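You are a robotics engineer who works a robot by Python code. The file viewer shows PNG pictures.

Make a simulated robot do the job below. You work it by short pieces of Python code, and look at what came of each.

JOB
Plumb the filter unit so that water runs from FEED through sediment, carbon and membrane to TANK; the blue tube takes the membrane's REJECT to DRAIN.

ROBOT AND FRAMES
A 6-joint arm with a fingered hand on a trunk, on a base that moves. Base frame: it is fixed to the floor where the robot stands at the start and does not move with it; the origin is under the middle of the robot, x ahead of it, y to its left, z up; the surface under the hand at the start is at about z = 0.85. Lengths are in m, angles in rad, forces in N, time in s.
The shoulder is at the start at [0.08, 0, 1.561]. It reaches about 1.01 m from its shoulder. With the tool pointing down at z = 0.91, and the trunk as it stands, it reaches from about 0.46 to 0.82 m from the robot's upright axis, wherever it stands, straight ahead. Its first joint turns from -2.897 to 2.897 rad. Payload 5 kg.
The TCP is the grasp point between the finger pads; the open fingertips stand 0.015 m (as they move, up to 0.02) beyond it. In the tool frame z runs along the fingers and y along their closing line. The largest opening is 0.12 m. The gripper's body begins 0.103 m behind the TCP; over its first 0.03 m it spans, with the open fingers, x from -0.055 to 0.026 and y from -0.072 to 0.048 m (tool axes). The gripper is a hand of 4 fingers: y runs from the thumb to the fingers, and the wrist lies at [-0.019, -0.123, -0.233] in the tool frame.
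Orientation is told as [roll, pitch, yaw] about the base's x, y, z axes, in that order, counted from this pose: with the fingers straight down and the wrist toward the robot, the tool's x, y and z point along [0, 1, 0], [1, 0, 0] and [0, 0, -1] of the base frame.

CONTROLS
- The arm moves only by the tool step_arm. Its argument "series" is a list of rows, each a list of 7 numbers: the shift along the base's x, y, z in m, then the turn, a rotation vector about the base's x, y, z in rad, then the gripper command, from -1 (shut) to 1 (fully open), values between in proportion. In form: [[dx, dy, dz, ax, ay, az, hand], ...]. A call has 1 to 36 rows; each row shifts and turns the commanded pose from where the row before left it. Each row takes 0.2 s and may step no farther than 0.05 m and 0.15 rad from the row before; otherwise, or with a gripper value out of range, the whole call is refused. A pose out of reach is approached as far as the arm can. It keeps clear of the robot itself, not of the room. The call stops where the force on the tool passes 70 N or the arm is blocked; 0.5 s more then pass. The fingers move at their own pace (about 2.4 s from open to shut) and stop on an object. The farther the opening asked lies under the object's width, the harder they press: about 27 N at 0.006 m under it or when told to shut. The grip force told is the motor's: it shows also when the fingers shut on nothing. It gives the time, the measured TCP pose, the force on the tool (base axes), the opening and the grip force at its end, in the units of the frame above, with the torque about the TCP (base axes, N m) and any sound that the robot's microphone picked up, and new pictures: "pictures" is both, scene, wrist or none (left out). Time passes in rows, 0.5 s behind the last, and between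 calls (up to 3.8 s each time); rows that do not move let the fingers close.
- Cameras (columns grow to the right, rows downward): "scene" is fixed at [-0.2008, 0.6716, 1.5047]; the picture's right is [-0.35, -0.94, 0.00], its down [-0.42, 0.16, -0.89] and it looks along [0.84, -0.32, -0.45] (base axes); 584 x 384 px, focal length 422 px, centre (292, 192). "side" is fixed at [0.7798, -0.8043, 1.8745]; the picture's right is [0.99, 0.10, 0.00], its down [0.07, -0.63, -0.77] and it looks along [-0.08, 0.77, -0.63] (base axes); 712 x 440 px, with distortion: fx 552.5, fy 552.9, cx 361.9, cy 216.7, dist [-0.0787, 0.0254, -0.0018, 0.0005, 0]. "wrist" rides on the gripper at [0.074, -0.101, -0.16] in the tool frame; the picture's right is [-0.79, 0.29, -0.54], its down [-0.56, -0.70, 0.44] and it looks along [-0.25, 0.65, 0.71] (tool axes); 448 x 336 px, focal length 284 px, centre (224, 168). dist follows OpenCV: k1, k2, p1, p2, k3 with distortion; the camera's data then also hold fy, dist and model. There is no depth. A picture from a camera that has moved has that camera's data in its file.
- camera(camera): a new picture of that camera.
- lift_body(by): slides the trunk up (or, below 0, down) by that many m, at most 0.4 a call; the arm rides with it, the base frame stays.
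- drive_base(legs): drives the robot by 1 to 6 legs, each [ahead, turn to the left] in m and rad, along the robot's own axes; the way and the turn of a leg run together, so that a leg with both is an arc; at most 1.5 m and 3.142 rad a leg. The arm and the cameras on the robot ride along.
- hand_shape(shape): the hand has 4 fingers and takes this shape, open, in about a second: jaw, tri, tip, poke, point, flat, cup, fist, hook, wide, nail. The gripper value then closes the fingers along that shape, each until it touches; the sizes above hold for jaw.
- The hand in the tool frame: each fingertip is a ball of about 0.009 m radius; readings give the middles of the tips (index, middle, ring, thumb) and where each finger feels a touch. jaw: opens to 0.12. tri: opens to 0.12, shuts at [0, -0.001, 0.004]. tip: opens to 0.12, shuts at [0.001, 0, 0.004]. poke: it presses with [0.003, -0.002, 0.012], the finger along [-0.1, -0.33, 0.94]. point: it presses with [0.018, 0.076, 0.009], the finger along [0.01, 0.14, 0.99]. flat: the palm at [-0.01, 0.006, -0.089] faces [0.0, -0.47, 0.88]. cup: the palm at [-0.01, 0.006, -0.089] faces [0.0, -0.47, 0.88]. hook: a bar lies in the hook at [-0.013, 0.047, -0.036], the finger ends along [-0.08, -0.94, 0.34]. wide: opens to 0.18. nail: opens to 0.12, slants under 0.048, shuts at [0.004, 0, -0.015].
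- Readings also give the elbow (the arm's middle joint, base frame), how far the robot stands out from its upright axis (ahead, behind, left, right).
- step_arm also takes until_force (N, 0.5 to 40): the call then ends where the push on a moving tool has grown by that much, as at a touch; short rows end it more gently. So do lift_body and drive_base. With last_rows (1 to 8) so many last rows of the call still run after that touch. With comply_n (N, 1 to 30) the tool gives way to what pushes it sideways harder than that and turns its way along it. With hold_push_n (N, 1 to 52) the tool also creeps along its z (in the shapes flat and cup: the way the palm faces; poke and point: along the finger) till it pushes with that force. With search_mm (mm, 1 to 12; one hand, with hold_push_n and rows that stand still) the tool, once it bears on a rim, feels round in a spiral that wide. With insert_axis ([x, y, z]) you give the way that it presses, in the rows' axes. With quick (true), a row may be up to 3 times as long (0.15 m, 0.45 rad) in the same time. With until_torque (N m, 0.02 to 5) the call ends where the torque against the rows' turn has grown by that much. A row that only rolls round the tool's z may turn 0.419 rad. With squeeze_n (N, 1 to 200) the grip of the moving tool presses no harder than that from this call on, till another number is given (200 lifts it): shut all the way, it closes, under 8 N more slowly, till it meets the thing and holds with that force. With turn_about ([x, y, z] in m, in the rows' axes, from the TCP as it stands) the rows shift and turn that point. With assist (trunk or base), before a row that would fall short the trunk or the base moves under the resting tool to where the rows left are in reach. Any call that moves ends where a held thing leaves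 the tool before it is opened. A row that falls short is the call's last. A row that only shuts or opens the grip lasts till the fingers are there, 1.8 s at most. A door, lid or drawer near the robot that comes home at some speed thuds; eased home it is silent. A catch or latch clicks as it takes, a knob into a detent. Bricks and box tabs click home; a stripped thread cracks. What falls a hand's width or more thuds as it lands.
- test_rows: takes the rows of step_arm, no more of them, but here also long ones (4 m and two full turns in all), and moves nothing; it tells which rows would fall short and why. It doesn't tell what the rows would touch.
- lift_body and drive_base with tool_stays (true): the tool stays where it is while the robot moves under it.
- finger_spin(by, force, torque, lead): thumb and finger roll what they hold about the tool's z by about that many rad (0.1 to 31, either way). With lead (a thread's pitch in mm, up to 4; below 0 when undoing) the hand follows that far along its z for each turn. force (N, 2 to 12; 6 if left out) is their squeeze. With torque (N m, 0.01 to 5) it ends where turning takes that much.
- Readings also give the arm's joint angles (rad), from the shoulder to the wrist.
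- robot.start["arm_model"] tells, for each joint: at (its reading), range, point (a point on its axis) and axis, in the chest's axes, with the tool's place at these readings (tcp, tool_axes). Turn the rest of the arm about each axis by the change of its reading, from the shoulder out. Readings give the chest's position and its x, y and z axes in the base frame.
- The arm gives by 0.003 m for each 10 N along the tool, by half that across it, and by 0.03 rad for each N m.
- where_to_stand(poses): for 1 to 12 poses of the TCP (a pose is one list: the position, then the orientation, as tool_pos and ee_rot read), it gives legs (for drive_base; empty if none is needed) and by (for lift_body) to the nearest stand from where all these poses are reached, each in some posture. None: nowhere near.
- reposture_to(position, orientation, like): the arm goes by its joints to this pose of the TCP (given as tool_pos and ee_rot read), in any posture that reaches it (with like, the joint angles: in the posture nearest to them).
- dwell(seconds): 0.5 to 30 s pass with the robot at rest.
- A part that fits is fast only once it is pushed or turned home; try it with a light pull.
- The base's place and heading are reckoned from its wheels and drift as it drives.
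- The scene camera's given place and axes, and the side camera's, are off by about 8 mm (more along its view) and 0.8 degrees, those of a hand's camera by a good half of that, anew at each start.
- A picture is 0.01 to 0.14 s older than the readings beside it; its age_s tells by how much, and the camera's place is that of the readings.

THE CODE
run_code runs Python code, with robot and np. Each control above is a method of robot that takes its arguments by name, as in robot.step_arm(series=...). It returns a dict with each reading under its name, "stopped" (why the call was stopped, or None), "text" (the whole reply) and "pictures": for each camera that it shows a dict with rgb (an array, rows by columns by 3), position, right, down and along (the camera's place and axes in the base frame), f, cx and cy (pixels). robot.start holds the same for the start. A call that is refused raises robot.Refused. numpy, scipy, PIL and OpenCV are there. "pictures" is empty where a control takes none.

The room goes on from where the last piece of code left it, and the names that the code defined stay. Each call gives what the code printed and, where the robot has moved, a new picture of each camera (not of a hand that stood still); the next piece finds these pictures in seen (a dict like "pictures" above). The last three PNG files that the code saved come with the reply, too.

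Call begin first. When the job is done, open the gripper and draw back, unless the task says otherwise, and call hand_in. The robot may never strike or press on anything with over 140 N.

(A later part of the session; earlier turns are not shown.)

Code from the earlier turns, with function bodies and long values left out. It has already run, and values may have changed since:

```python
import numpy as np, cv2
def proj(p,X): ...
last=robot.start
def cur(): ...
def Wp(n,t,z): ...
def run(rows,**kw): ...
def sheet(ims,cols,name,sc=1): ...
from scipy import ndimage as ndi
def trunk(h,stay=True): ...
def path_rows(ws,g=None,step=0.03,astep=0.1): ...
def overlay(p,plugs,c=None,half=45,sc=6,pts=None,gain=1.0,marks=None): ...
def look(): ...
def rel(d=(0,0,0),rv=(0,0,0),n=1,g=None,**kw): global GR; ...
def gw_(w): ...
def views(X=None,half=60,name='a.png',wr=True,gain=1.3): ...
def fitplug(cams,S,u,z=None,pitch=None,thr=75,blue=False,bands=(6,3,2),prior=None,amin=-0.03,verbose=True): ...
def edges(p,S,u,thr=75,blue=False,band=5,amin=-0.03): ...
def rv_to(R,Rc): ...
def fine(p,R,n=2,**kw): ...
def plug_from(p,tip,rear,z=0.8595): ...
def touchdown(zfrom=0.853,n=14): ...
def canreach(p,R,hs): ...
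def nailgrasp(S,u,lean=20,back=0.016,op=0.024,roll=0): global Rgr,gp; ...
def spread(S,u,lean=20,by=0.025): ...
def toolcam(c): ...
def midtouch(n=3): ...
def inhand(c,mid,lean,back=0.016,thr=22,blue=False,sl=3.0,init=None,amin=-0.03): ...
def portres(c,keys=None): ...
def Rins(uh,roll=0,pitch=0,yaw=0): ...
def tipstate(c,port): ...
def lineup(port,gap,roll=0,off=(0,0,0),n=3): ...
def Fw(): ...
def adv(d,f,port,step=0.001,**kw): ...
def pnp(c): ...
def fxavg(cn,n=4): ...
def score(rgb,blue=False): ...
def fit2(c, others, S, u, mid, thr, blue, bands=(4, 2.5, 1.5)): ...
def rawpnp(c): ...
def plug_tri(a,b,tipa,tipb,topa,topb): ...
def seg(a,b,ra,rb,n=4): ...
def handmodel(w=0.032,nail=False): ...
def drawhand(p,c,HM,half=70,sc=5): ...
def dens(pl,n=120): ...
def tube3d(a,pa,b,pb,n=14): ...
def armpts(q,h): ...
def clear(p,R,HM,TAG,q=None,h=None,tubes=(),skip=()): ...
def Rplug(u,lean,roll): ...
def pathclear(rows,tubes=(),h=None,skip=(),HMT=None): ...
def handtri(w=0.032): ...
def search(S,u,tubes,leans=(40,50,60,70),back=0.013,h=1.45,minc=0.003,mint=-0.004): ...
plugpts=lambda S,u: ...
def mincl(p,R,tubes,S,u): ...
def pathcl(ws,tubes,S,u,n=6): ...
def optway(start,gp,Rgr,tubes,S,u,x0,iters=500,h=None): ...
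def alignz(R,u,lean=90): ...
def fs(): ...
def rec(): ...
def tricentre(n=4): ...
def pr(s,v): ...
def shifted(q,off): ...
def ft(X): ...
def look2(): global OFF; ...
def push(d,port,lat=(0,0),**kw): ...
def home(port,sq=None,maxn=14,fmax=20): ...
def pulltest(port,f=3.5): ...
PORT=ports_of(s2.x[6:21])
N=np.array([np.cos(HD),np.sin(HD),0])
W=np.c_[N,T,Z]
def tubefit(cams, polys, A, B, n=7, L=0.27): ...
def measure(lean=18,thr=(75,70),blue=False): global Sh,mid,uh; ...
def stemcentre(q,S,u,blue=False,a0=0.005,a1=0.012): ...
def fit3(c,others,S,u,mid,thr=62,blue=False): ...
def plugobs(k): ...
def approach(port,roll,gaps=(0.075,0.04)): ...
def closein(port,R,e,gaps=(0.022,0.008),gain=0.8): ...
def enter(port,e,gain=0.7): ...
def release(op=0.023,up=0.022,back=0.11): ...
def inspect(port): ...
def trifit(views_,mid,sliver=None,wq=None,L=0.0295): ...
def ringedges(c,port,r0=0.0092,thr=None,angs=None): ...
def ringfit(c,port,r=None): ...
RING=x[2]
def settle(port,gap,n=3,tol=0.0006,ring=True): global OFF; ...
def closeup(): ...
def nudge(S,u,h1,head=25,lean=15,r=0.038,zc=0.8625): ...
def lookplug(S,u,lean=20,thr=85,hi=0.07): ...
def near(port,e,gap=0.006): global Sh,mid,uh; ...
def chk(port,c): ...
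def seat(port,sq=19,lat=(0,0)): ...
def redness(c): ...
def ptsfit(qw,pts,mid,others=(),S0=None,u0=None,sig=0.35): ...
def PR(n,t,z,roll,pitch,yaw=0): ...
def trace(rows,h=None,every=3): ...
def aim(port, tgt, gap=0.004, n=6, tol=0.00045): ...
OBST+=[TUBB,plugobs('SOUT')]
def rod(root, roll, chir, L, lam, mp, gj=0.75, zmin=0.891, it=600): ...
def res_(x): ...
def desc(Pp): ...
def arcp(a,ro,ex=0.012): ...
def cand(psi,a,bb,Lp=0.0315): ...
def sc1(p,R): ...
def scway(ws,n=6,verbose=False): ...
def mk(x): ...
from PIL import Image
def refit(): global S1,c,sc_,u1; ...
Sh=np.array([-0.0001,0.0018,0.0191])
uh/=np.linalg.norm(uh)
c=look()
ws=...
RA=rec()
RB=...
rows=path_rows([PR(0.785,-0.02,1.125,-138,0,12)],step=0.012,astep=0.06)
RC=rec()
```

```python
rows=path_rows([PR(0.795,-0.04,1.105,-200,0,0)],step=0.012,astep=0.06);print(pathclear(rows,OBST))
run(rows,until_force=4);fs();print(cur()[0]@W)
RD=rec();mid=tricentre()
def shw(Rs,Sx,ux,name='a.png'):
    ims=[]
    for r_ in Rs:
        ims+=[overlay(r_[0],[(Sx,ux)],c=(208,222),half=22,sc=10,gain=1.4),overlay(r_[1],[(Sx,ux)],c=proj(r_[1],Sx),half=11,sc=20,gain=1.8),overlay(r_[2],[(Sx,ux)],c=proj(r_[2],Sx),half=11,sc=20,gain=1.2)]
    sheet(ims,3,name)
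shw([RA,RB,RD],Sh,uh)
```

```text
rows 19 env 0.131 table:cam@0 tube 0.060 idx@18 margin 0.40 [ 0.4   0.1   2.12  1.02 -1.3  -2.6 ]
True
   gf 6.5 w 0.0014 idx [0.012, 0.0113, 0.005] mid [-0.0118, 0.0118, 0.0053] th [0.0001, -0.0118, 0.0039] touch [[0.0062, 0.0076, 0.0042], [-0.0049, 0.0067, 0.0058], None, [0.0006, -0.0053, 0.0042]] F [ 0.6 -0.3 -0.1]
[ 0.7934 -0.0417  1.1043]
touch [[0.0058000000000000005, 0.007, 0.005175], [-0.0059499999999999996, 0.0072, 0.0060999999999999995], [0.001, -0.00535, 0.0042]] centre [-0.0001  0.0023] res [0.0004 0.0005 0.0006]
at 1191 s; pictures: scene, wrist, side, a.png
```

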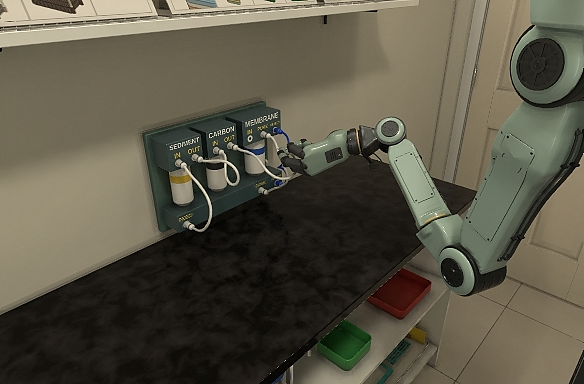

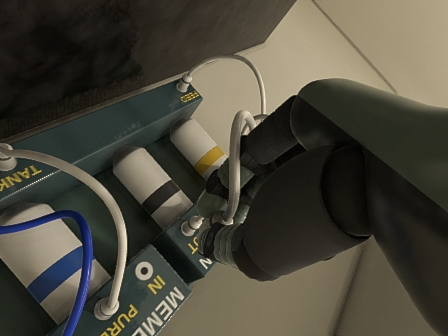

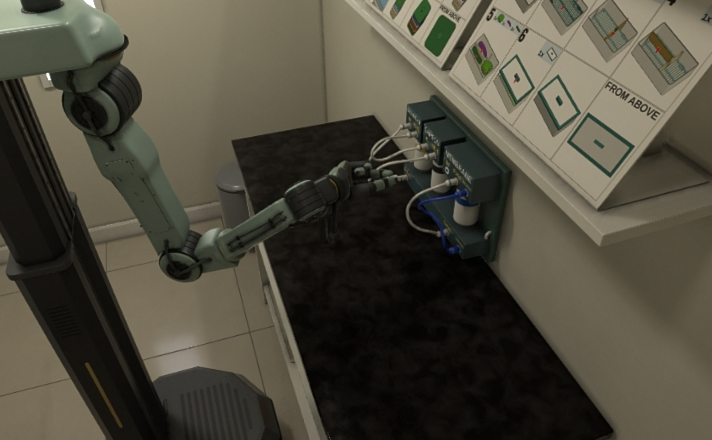

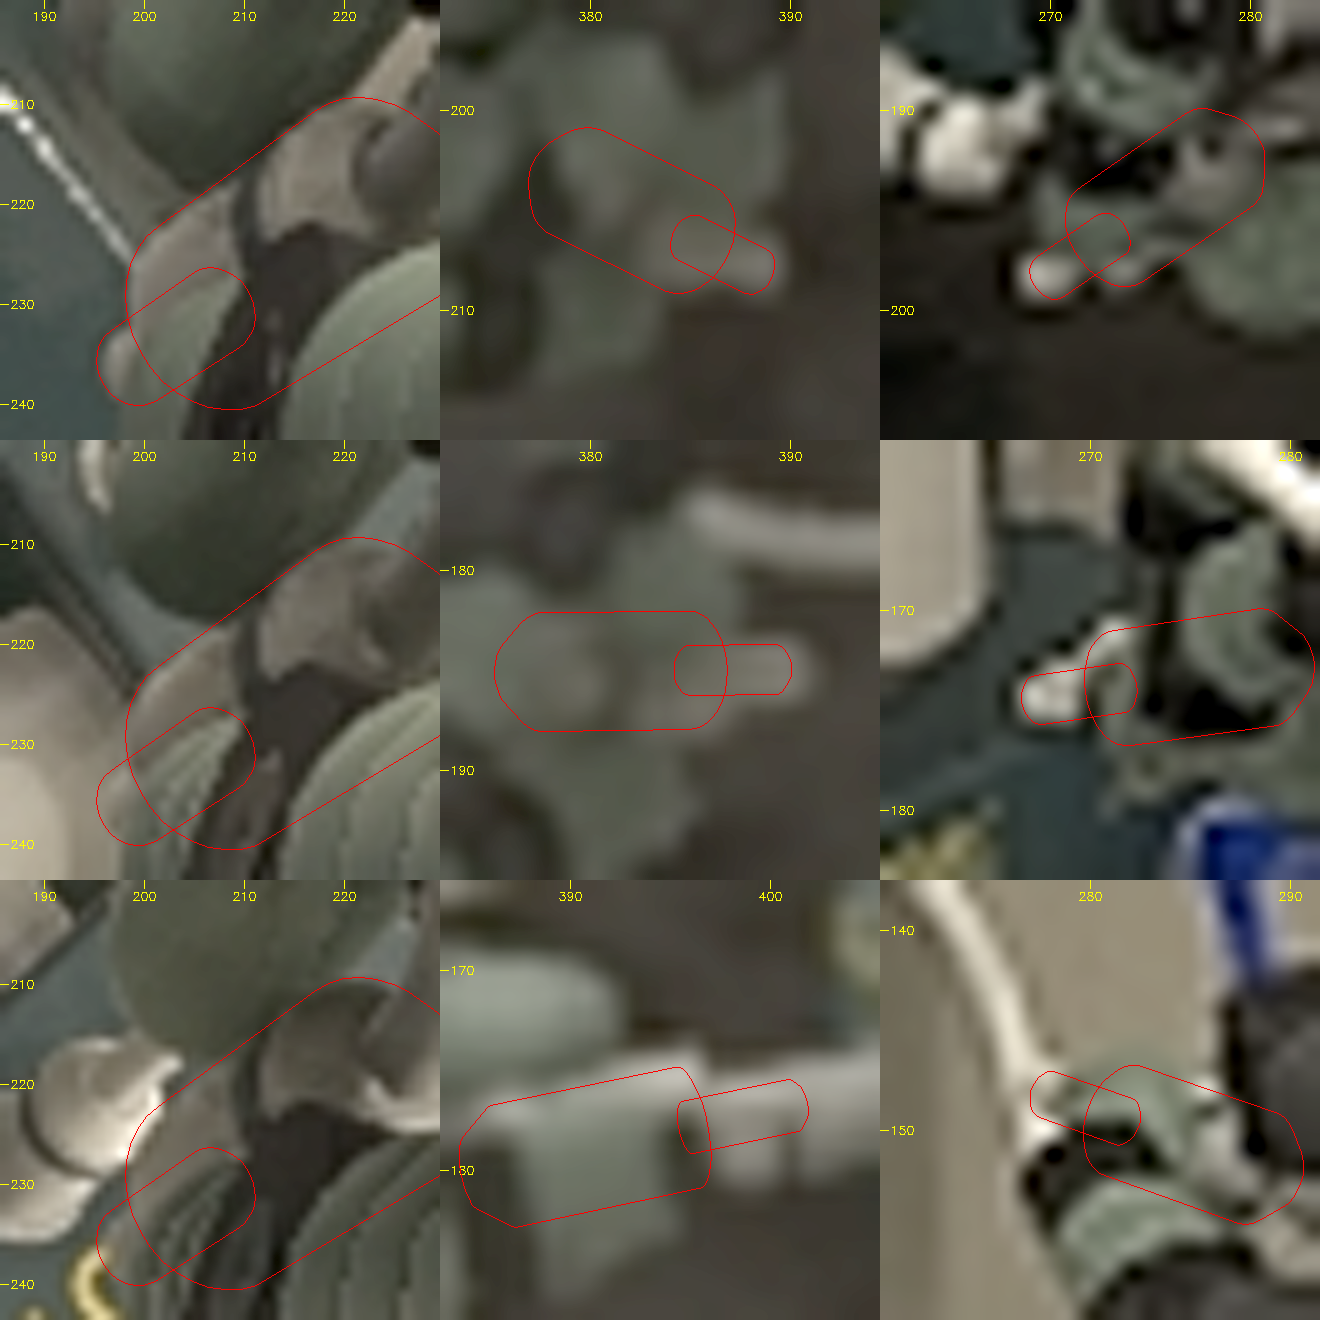

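```python
run(path_rows([PR(0.795,-0.047,1.078,-200,0,0)],step=0.01),until_force=4);fs()
RE=rec()
Sa,ua=trifit([RA[1],RB[1],RC[1],RE[1],RB[2],RA[2]],mid)
shw([RA,RC,RE],Sa,ua)
for r_ in (RA,RB,RC,RE):
    for q in r_[1:]:
        try:
            m,n_,a=stemcentre(q,Sh,uh,False,0.007,0.013);d=np.linalg.norm(q['position']-Sh)/q['f']
            print(np.round(-(proj(q,Sh+a*uh)-m)@n_*d*1e3,2),'mm along tool dir',np.round(n_[0]*q['right']+n_[1]*q['down'],2))
        except Exception as ex: print(ex)
```

```text
gf 6.9 w 0.0014 idx [0.012, 0.0113, 0.005] mid [-0.0118, 0.0118, 0.0053] th [0.0001, -0.0118, 0.0039] touch [[0.006, 0.0066, 0.0052], [-0.0057, 0.0067, 0.0053], None, [0.0011, -0.0054, 0.0041]] F [ 0.9 -0.2 -0.6]
   stem offset px 0.00 width 2.8 peak 57 bg 24 16
   stem offset px 0.35 width 3.3 peak 64 bg 25 25
   stem offset px -0.45 width 2.5 peak 134 bg 25 26
   stem offset px -1.25 width 2.9 peak 132 bg 16 19
   stem offset px 0.25 width 2.7 peak 162 bg 23 28
   stem offset px 0.10 width 2.4 peak 117 bg 19 14
tip [-0.0034  0.0018  0.0345] uh [-0.112  -0.0185  0.9935] res [ 0.1 -1.   2.2  1.2  2.   0.5 -0.  -0.   0. ]
   stem offset px -0.20 width 2.8 peak 57 bg 24 16
-0.52 mm along tool dir [ 0.11 -0.99 -0.02]
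   stem offset px 0.20 width 2.4 peak 105 bg 21 14
0.53 mm along tool dir [-0.38  0.92 -0.01]
   stem offset px 0.20 width 3.4 peak 64 bg 26 25
0.51 mm along tool dir [-0.02 -1.   -0.03]
   stem offset px 0.35 width 2.9 peak 156 bg 21 24
0.91 mm along tool dir [-0.77  0.64 -0.01]
   stem offset px -0.65 width 2.5 peak 133 bg 25 26
-1.59 mm along tool dir [ 0.1  -0.99 -0.02]
   stem offset px 0.75 width 2.1 peak 193 bg 93 115
1.92 mm along tool dir [-0.98  0.22 -0.  ]
   stem offset px -1.10 width 2.8 peak 131 bg 16 18
-2.71 mm along tool dir [ 0.94 -0.35  0.04]
   stem offset px 1.65 width 2.3 peak 156 bg 33 126
4.39 mm along tool dir [-0.6  -0.8   0.01]
at 1193 s; pictures: scene, wrist, side, a.png
```

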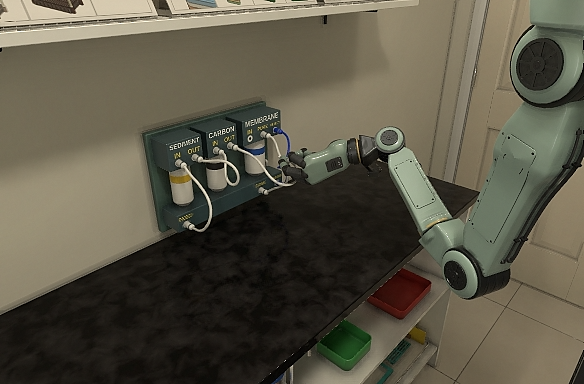

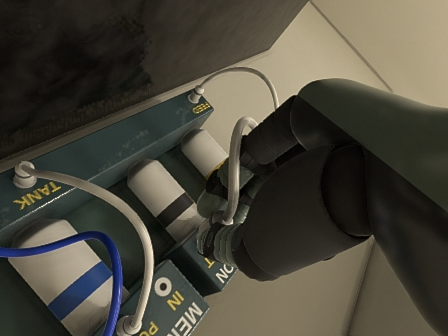

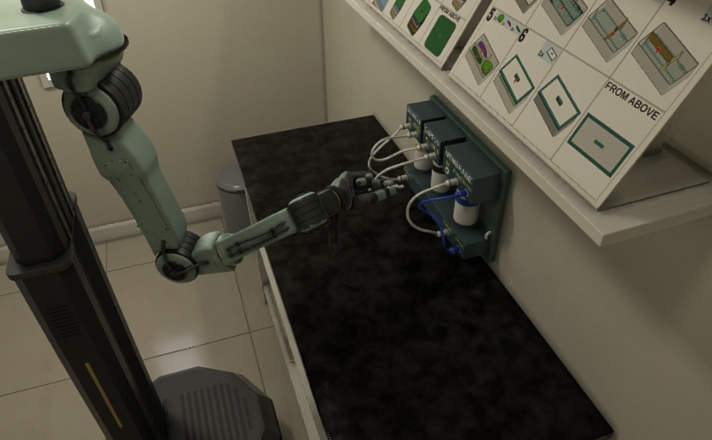

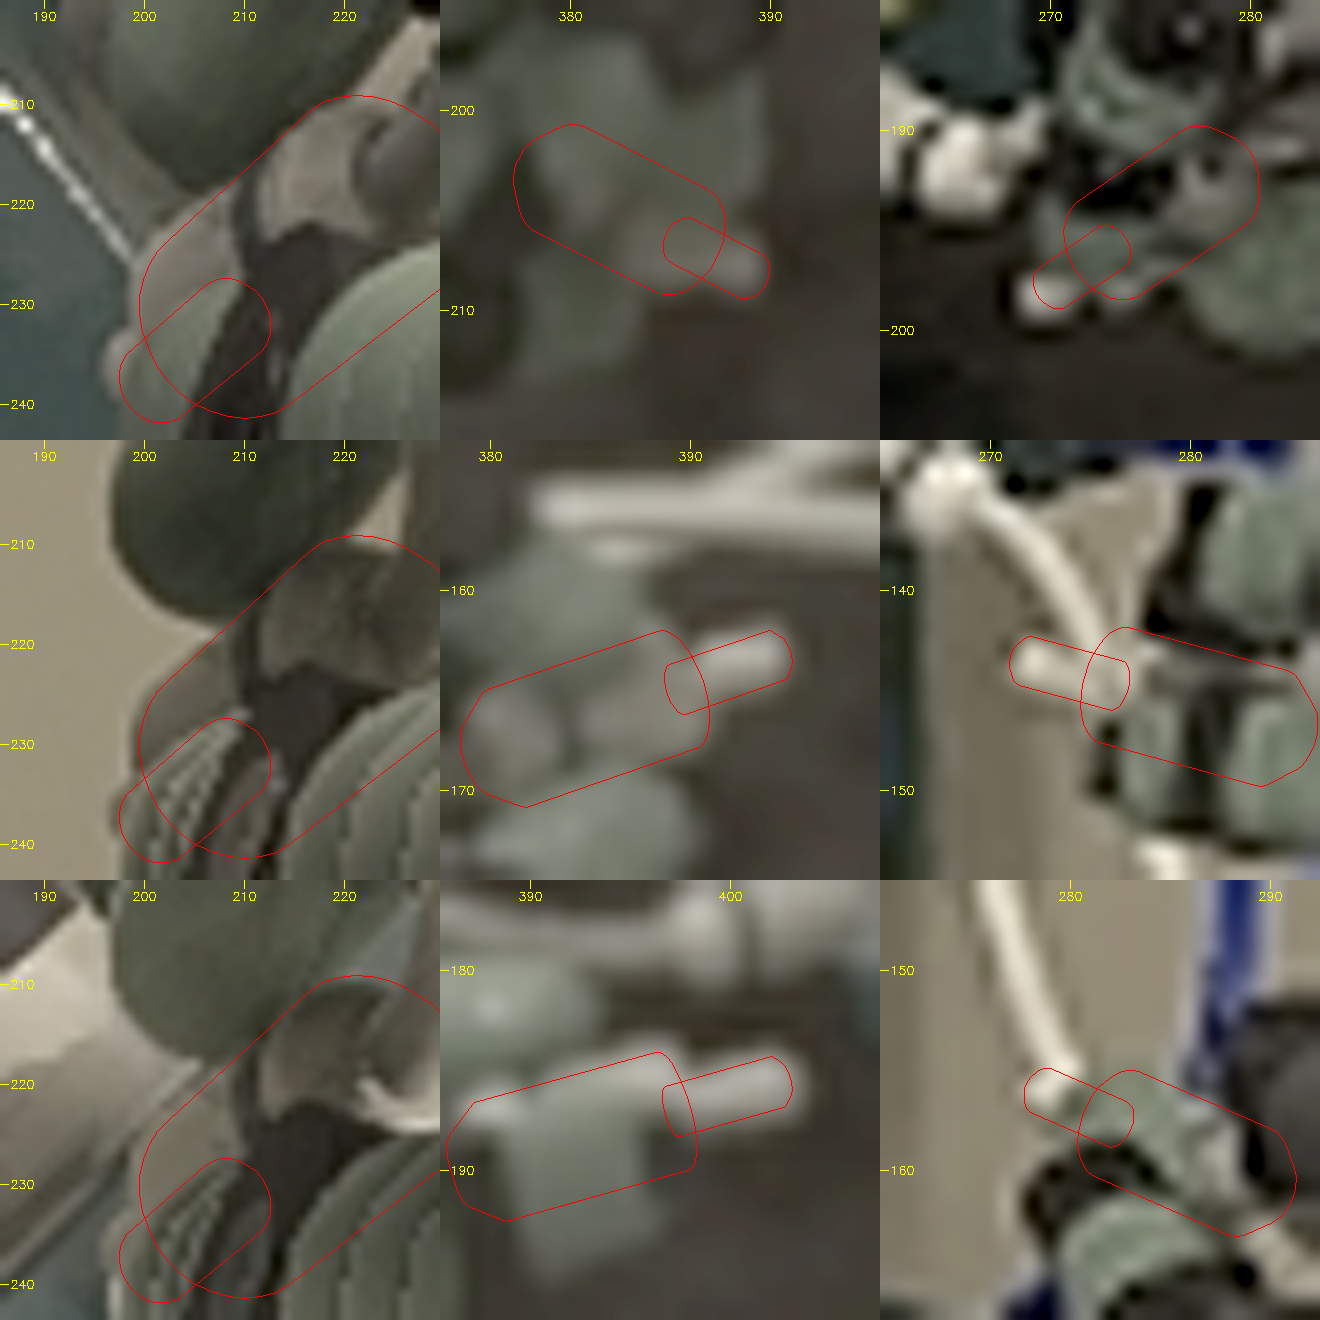

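```python
qw=toolcam(c)
img=c['rgb'].astype(float)[:,:,0]
def edgept(p,d,lo=None):
    d=np.array(d,float);d/=np.linalg.norm(d);s=np.linspace(-2.5,2.5,51);xy=np.array(p)+s[:,None]*d
    pr=ndi.map_coordinates(img,[xy[:,1],xy[:,0]],order=3);k=np.argmin(np.gradient(pr));return xy[k]
seeds=[((195.7,236),(-1,0)),((196.3,234),(-1,-0.7)),((198.2,229),(-1,0)),((198.6,226),(-1,-0.3)),((200,223),(-1,-1)),((202.5,221),(-0.6,-1)),((205,219.3),(-0.6,-1)),((214,213),(-0.8,-1)),((217,210.7),(-0.5,-1)),((220.5,209.6),(0,-1)),((224,210),(0.3,-1))]
pts=[edgept(*s) for s in seeds];print(np.round(pts,1).tolist())
Sb,ub=ptsfit(qw,pts,mid,[],S0=Sh,u0=uh)
Sc,uc=ptsfit(qw,pts,mid,[RA[1],RB[1],RC[1],RE[1],RB[2],RA[2]],S0=Sh,u0=uh)
sheet([overlay(qw,[(s_,u_)],c=(210,222),half=22,sc=16,marks=np.array(pts)) for s_,u_ in ((Sb,ub),(Sc,uc))],2,'b.png')
shw([RB,RC,RE],Sc,uc)
```

```text
[[196.3, 236.0], [196.4, 234.1], [198.4, 229.0], [199.0, 226.1], [200.6, 223.6], [202.9, 221.6], [205.3, 219.8], [214.2, 213.3], [217.1, 211.0], [220.5, 209.7], [224.0, 210.1]]
tip [-0.0019  0.0029  0.0351] uh [-0.0634  0.022   0.9977] back 0.0150 res [-0.3  0.   0.5  0.4 -0.1 -0.1 -0.2 -0.4  0.1  0.3  0.2 -0.2  0.  -0. ]
   stem offset px -0.20 width 2.8 peak 57 bg 24 16
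   stem offset px 0.20 width 3.4 peak 64 bg 26 25
   stem offset px -0.65 width 2.5 peak 133 bg 25 26
   stem offset px -1.10 width 2.8 peak 131 bg 16 18
   stem offset px 0.35 width 2.9 peak 156 bg 21 24
   stem offset px 0.20 width 2.4 peak 105 bg 21 14
tip [-0.002   0.0025  0.0352] uh [-0.0683  0.0087  0.9976] back 0.0151 res [-0.7  0.4  0.3  0.4  0.4  0.5  0.2 -0.6 -0.2  0.1  0.2 -0.2  0.1 -0.  -0.4 -1.9  1.2  2.5  0.5  0.7]
at 1193 s; pictures: b.png, a.png
```

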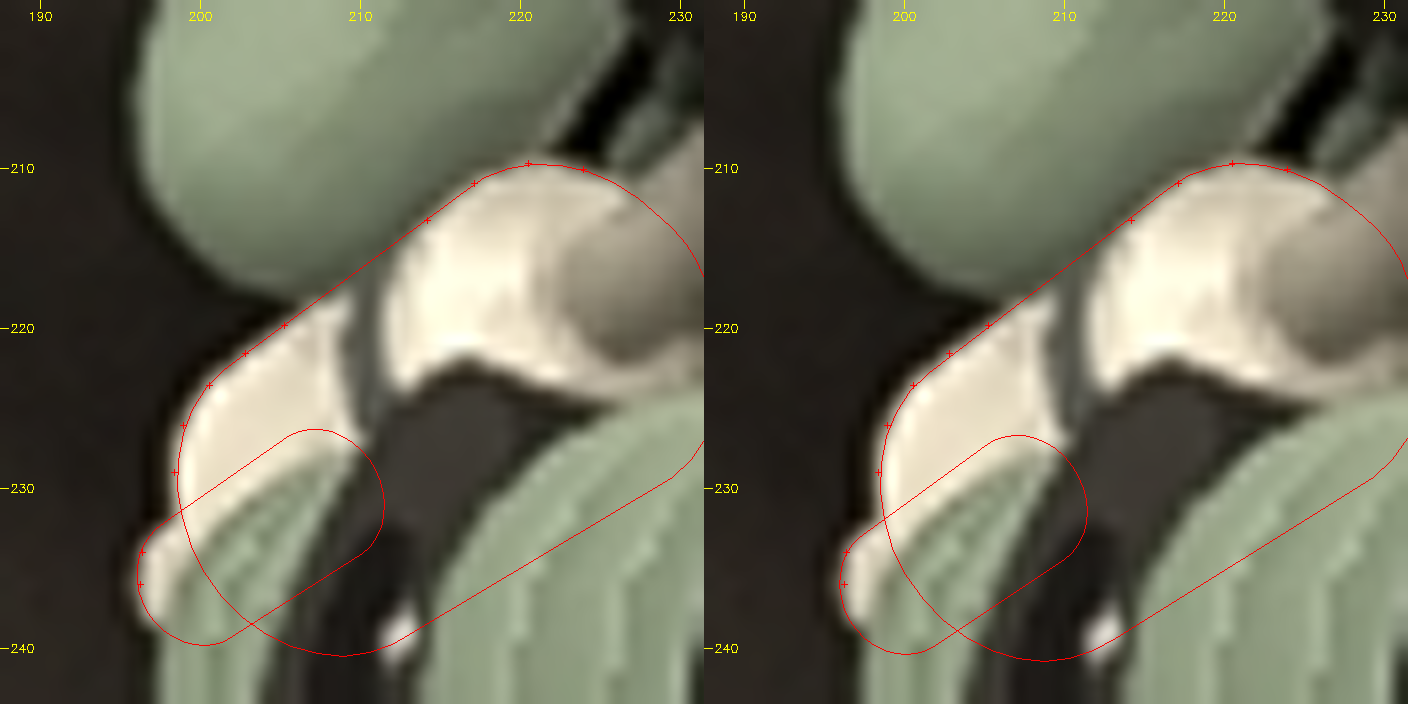

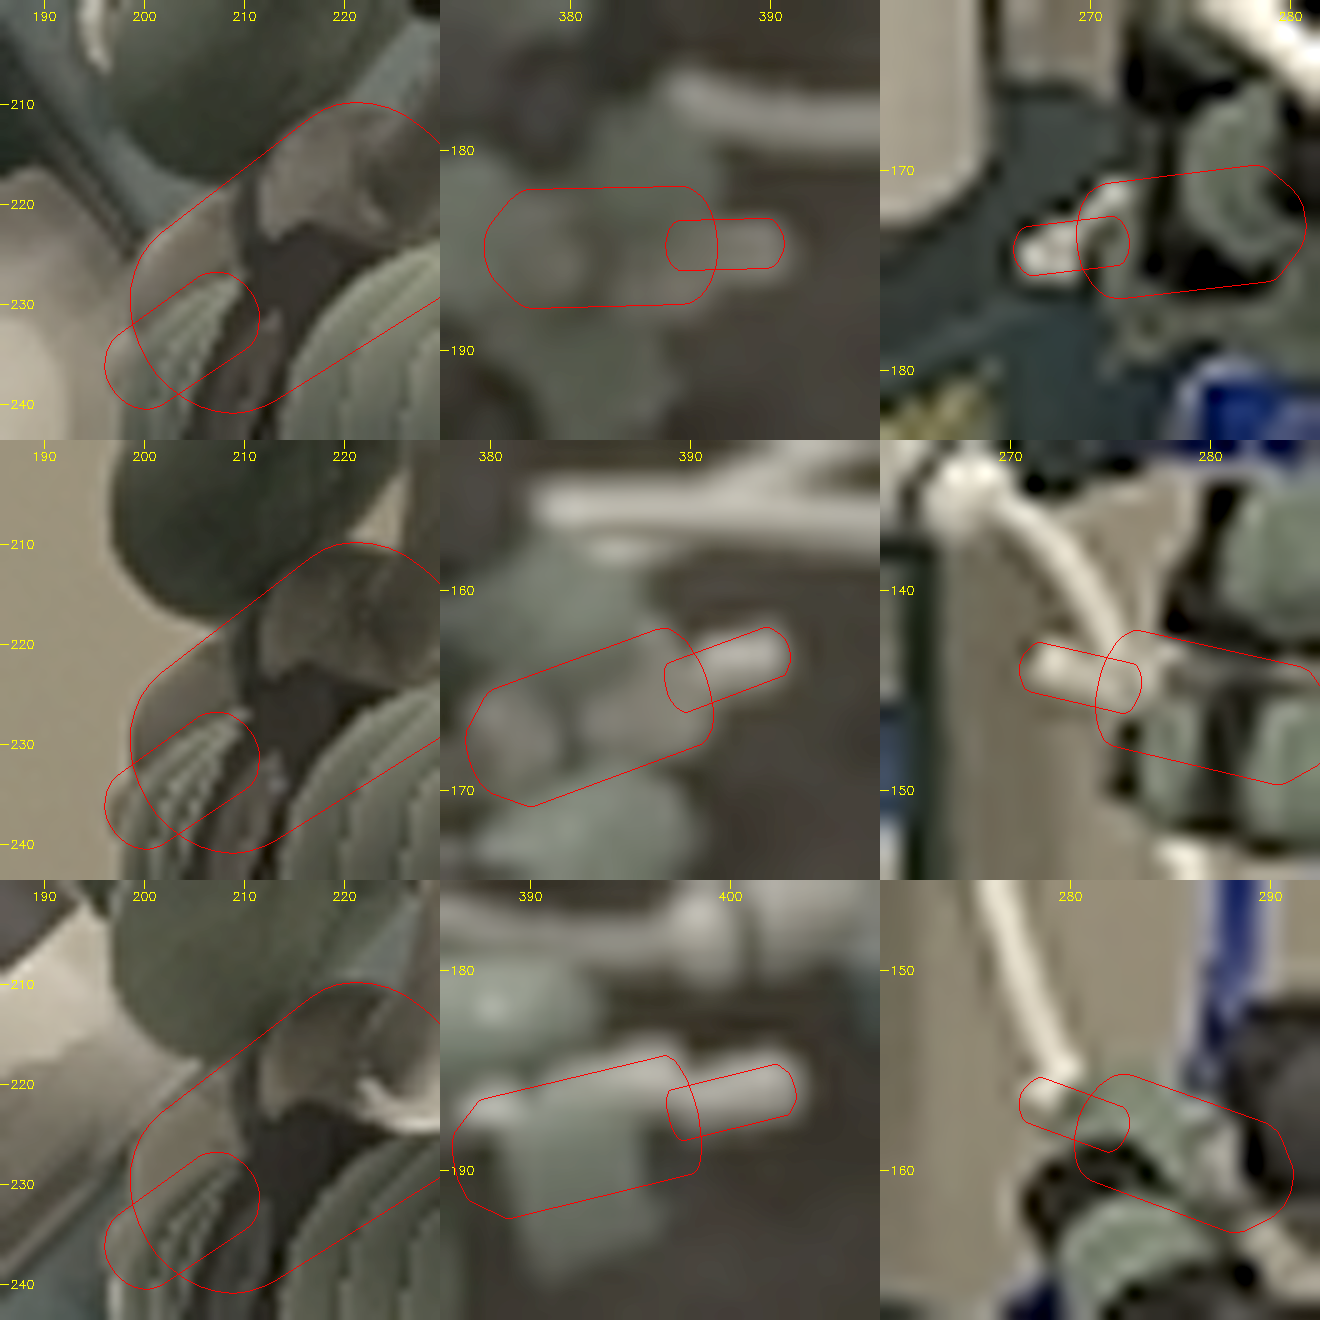

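```python
Sh=(Sb+2*Sc)/3;uh=(ub+2*uc);uh/=np.linalg.norm(uh)
OFF=np.zeros(3)
c,e,R=approach('MIN',-200,gaps=(0.08,0.04));fs();print('OFF',OFF@W)
Image.fromarray(overlay(c,[(c['tp']+c['tR']@Sh,c['tR']@uh)],c=(185,240),half=70,sc=5,gain=1.3,marks=proj(c,PORT['MIN']))).save('b.png')
views(PORT['MIN']-0.05*N,half=50)
```

```text
rows 4 env 0.100 heads:mid@3 tube 0.034 idx@3 margin 0.34 [ 0.38  0.17  2.02  0.99 -1.27 -2.6 ]
final clearance ((np.float64(0.004895896707483869), 'heads:mid'), (np.float64(0.008104358421420502), np.str_('th')))
  pnp ['MIN'] ports off mm [ 0.1 -0.1 -0.4] sd [1.4 0.6 0.1] res [0. 0.]
  tip rel port (n,t,z) mm [-79.6   1.2   1.3] head -0.1 pitch 0.5
  pnp ['MIN'] ports off mm [ 0.  -0.1  0.1] sd [1.4 0.6 0.1] res [ 0. -0.]
  tip rel port (n,t,z) mm [-40.5   0.   -0.8] head -0.2 pitch -0.2
   gf 6.5 w 0.0014 idx [0.012, 0.0113, 0.005] mid [-0.0118, 0.0118, 0.0053] th [0.0001, -0.0118, 0.0039] touch [[0.0059, 0.0073, 0.0051], [-0.0059, 0.0071, 0.0059], None, [0.0013, -0.0047, 0.0037]] F [ 0.1 -0.  -0.4]
OFF [ 0.     -0.0001  0.0001]
at 1197 s; pictures: scene, wrist, side, b.png, a.png
```

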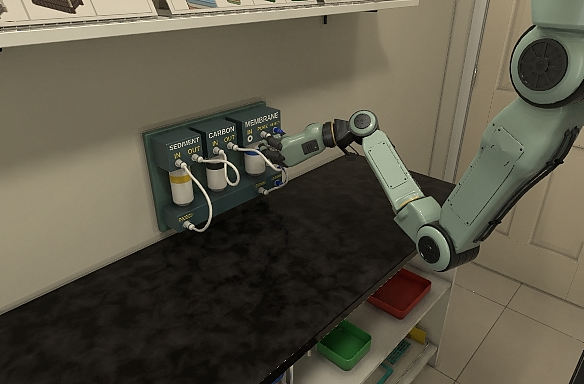

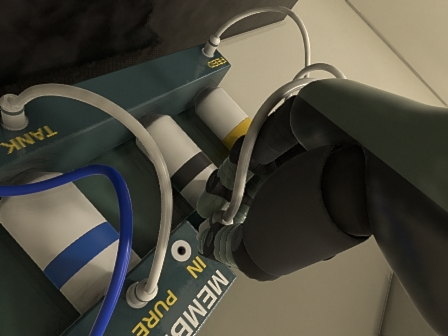

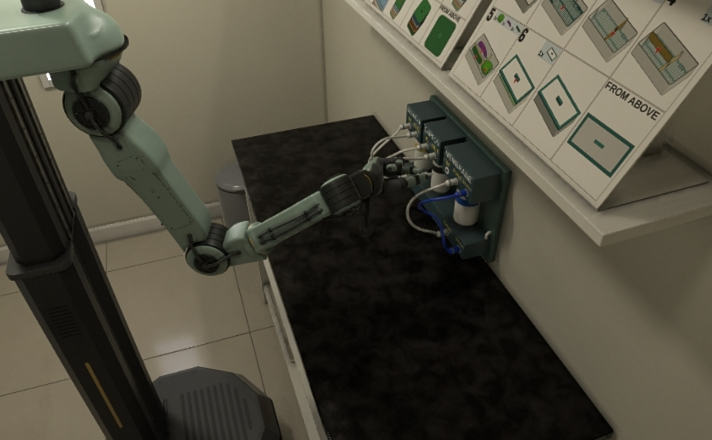

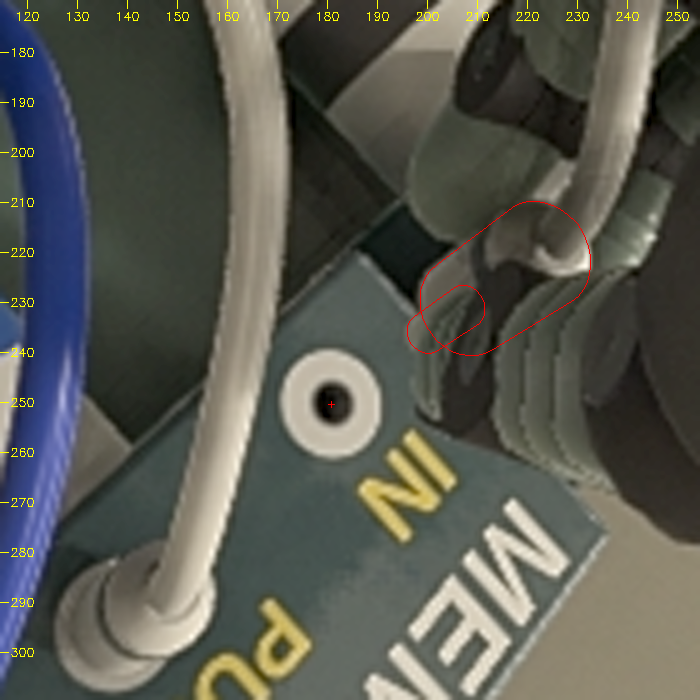

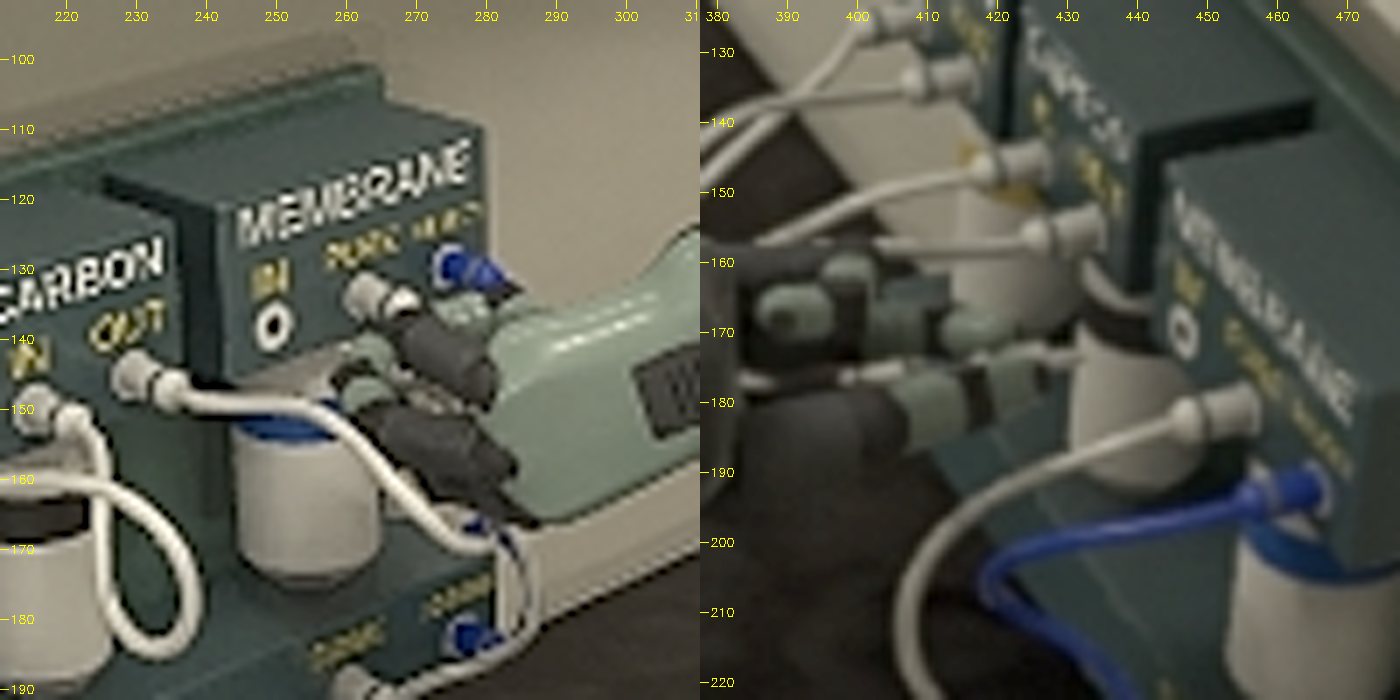

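```python
c,e=near('MIN',e);fs();print(ringfit(look(),'MIN',RING))
```

```text
  no ports
  tip rel port (n,t,z) mm [-7.6  0.  -0.3] head -0.2 pitch -0.2
   gf 6.9 w 0.0014 idx [0.012, 0.0113, 0.005] mid [-0.0118, 0.0118, 0.0053] th [0.0001, -0.0118, 0.0039] touch [[0.0061, 0.0068, 0.0049], [-0.0051, 0.0069, 0.0061], None, [0.0009, -0.0054, 0.0044]] F [ 0.4 -0.  -0.4]
  ring n 15 centre t,z mm [ 0.11 -0.25] r 9.0 rms 0.09
[ 0.1102 -0.2533  9.    ]
at 1199 s; pictures: scene, wrist, side, a.png
```

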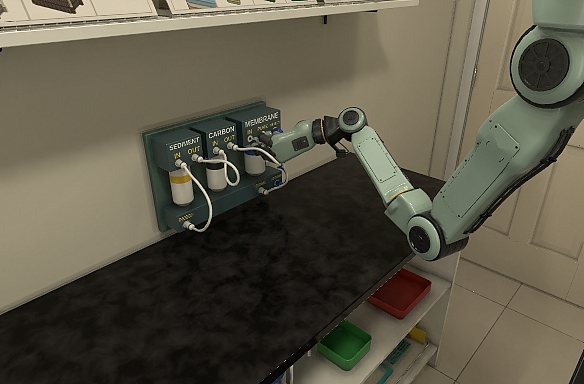

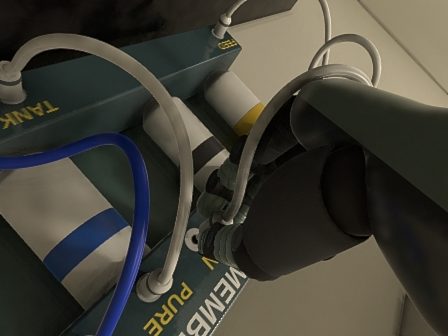

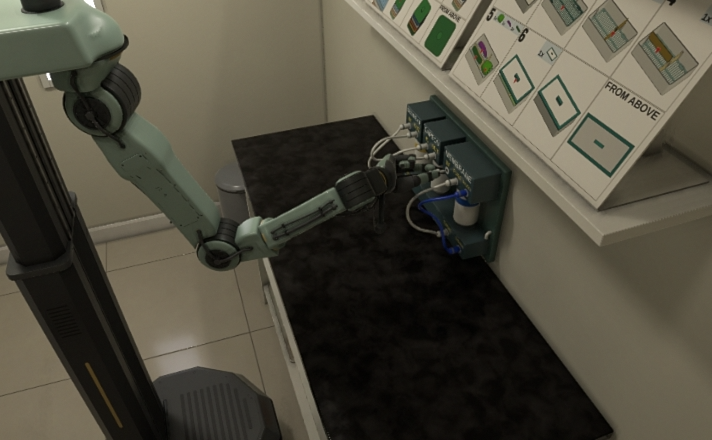

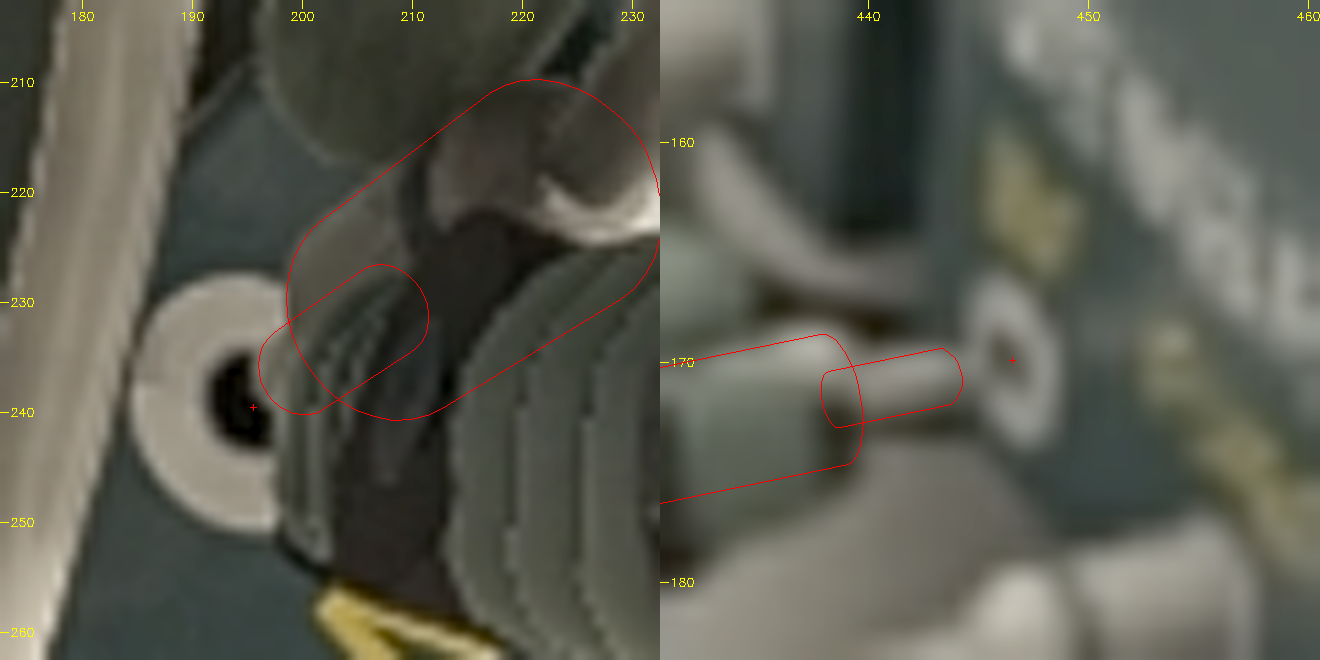

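```python
print(seat('MIN',15))
```

```text
STOPPED stopped in row 13: the force on the tool changed by as much as was asked; the commanded pose now lies on the row's line, as far along as the tool got
  no ports
  tip rel port (n,t,z) mm [3.3 0.3 0.6] head -0.1 pitch -0.1
   gf 7.1 w 0.0014 idx [0.012, 0.0113, 0.005] mid [-0.0118, 0.0118, 0.0053] th [0.0001, -0.0118, 0.0039] touch [[0.0062, 0.0074, 0.0056], [-0.0053, 0.0075, 0.0075], None, [0.0004, -0.0048, 0.004]] F [-0.6  0.5 -0.6]
  e [3.7 0.2 0.2] F [-2.4  0.1 -0.5] gf 15.0 touch [0.006, 0.0072, 0.0047] [-0.0061, 0.0078, 0.0075] [0.0008, -0.0042, 0.0044] []
  e [4.9 0.3 0.3] F [-4.3  0.2 -1.2] gf 15.0 touch [0.0058, 0.0078, 0.0042] [-0.0063, 0.0076, 0.0068] [0.0006, -0.0044, 0.0041] []
  e [ 8.6 -0.6  0.1] F [-3.   1.7  0. ] gf 14.4 touch [0.006, 0.0076, 0.0047] [-0.0062, 0.0084, 0.009] [0.0006, -0.0041, 0.0044] []
  e [9.9 0.2 0.1] F [-5.7  1.6 -0.4] gf 14.9 touch [0.0075, 0.0068, 0.0052] [-0.006, 0.0079, 0.0076] [0.0018, -0.0036, 0.0035] []
  e [10.4  0.1  0.4] F [-6.7  1.4 -0.5] gf 15.6 touch [0.0073, 0.0072, 0.0047] [-0.0058, 0.0076, 0.0082] [0.0013, -0.0034, 0.0036] []
  e [10.5  0.5  0.5] F [-9.5 -0.5 -0.6] gf 15.1 touch [0.0065, 0.0065, 0.0056] [-0.0061, 0.0077, 0.0067] [0.001, -0.0043, 0.0036] []
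  e [11.   0.2  0.4] F [-11.6  -2.   -0.8] gf 15.1 touch [0.0071, 0.007, 0.0045] [-0.0064, 0.0083, 0.0085] [0.0007, -0.0038, 0.004] []
  e [12.3  0.5  0.2] F [-15.   -2.2  -1.7] gf 15.5 touch [0.0075, 0.0069, 0.005] [-0.0066, 0.0085, 0.0076] [0.0013, -0.0041, 0.0046] []
  e [16.8  0.1  0.1] F [-12.5  -1.4  -0.7] gf 14.6 touch [0.0077, 0.007, 0.0045] [-0.0058, 0.0084, 0.0079] [0.0011, -0.0036, 0.0034] ['heard: snap']
  e [16.8  0.   0.2] F [-11.6  -0.7  -1.5] gf 15.3 touch [0.0065, 0.0072, 0.0054] [-0.0058, 0.0081, 0.0099] [0.0011, -0.0043, 0.0046] []
True
  e [16.7 -0.   0.2] F [-8.1 -1.7 -1.2] gf 14.4 touch [0.0069, 0.0077, 0.005] [-0.0061, 0.0083, 0.0089] [0.0002, -0.0035, 0.0049] []
  e [16.3 -0.2  0.3] F [-3.4 -0.9 -1.1] gf 14.8 touch [0.0065, 0.0075, 0.005] [-0.0053, 0.0078, 0.0094] [0.0008, -0.0029, 0.0042] []
  e [16.2 -1.3  1. ] F [-0.7 -0.7 -0.6] gf 15.0 touch [0.0075, 0.0067, 0.0055] [-0.0062, 0.0078, 0.0096] [0.0013, -0.0033, 0.0042] []
  e [16.3 -0.7  1.2] F [2.6 0.3 1.9] gf 14.7 touch [0.0073, 0.0067, 0.0047] [-0.0055, 0.0084, 0.0093] [0.0013, -0.0035, 0.0045] []
  e [15.7 -1.1  0.7] F [5.7 0.7 2.4] gf 15.3 touch [0.0065, 0.0075, 0.0053] [-0.0052, 0.0087, 0.01] [0.0006, -0.0032, 0.0042] []
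HOLDS
  e [15.8 -1.1  0.7] F [ 2.6 -0.5  1.2] gf 14.7 touch [0.0071, 0.0074, 0.0051] [-0.0059, 0.0087, 0.0097] [0.0008, -0.0031, 0.0038] []
  no ports
True
at 1213 s; pictures: scene, wrist, side, a.png, b.png
```

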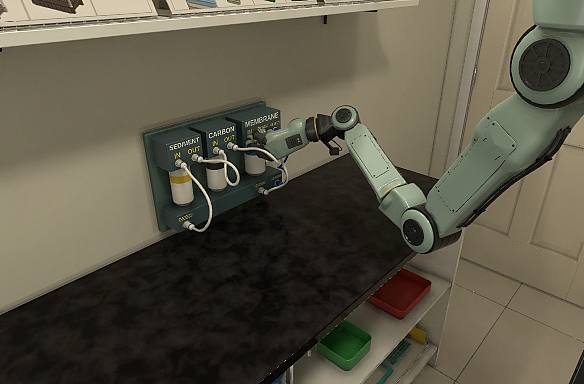

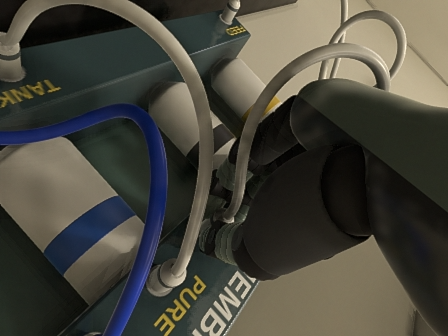

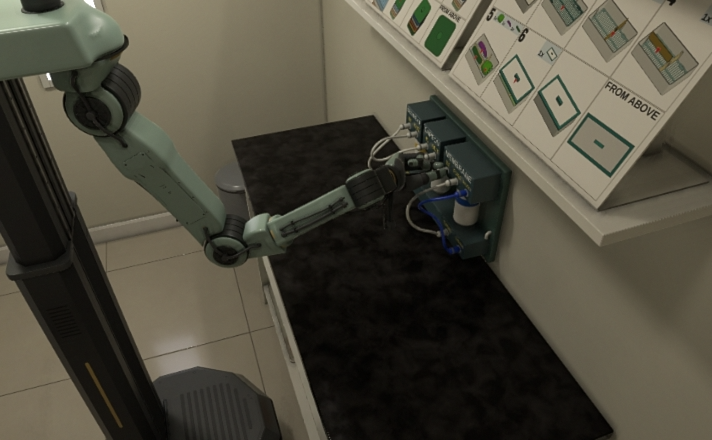

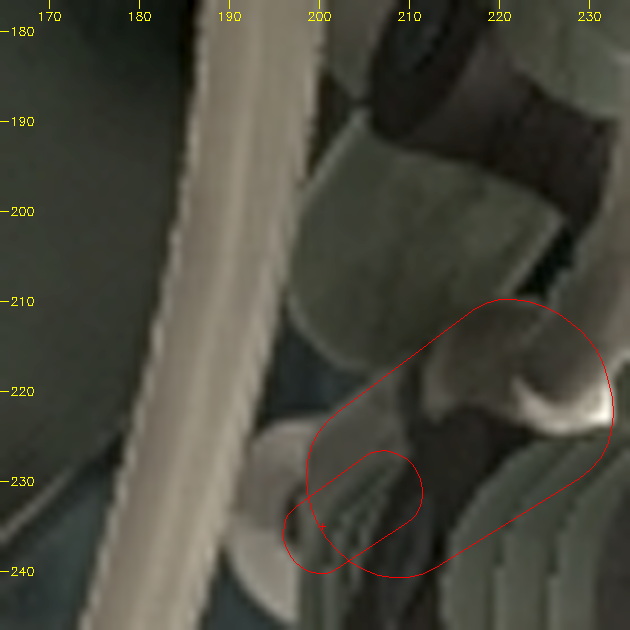

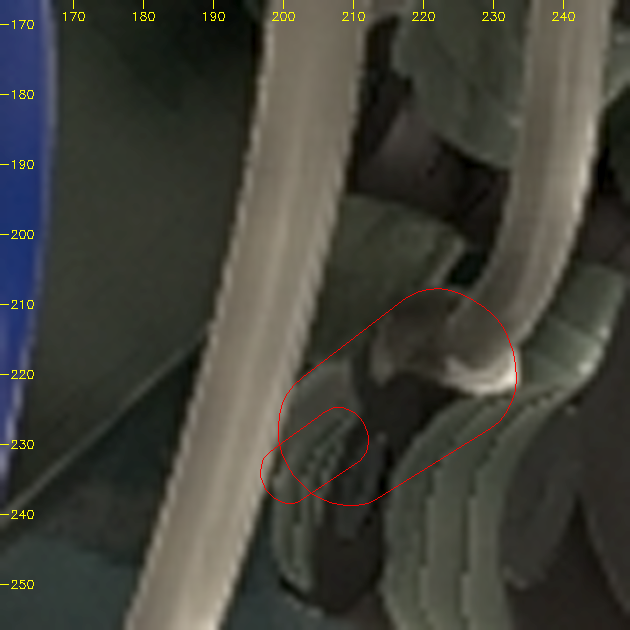

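```python
push(0.001,'MIN')
rel(n=2,g=gw_(0.016));rel(n=2);fs()
rel(-N*0.03,n=10,until_force=3);fs();print(cur()[0]@W)
views(PORT['MIN']-0.05*N,half=50)
```

```text
e [15.8 -1.   0.6] F [ 2.  -1.   0.8] gf 14.5 touch [0.0073, 0.007, 0.0052] [-0.0064, 0.0076, 0.0089] [0.0005, -0.0031, 0.0044] []
   gf 0.2 w 0.0172 idx [0.0112, 0.0171, 0.0052] mid [-0.0106, 0.0173, 0.0044] th [-0.0002, -0.0173, 0.0028] touch [None, None, None, None] F [ 0.3 -0.1  0.1]
   gf 0.1 w 0.0172 idx [0.0112, 0.0171, 0.0052] mid [-0.0106, 0.0173, 0.0044] th [-0.0002, -0.0173, 0.0028] touch [None, None, None, None] F [ 0.6 -0.4  0.3]
[ 0.8956 -0.0505  1.1031]
at 1218 s; pictures: scene, wrist, side, a.png
```

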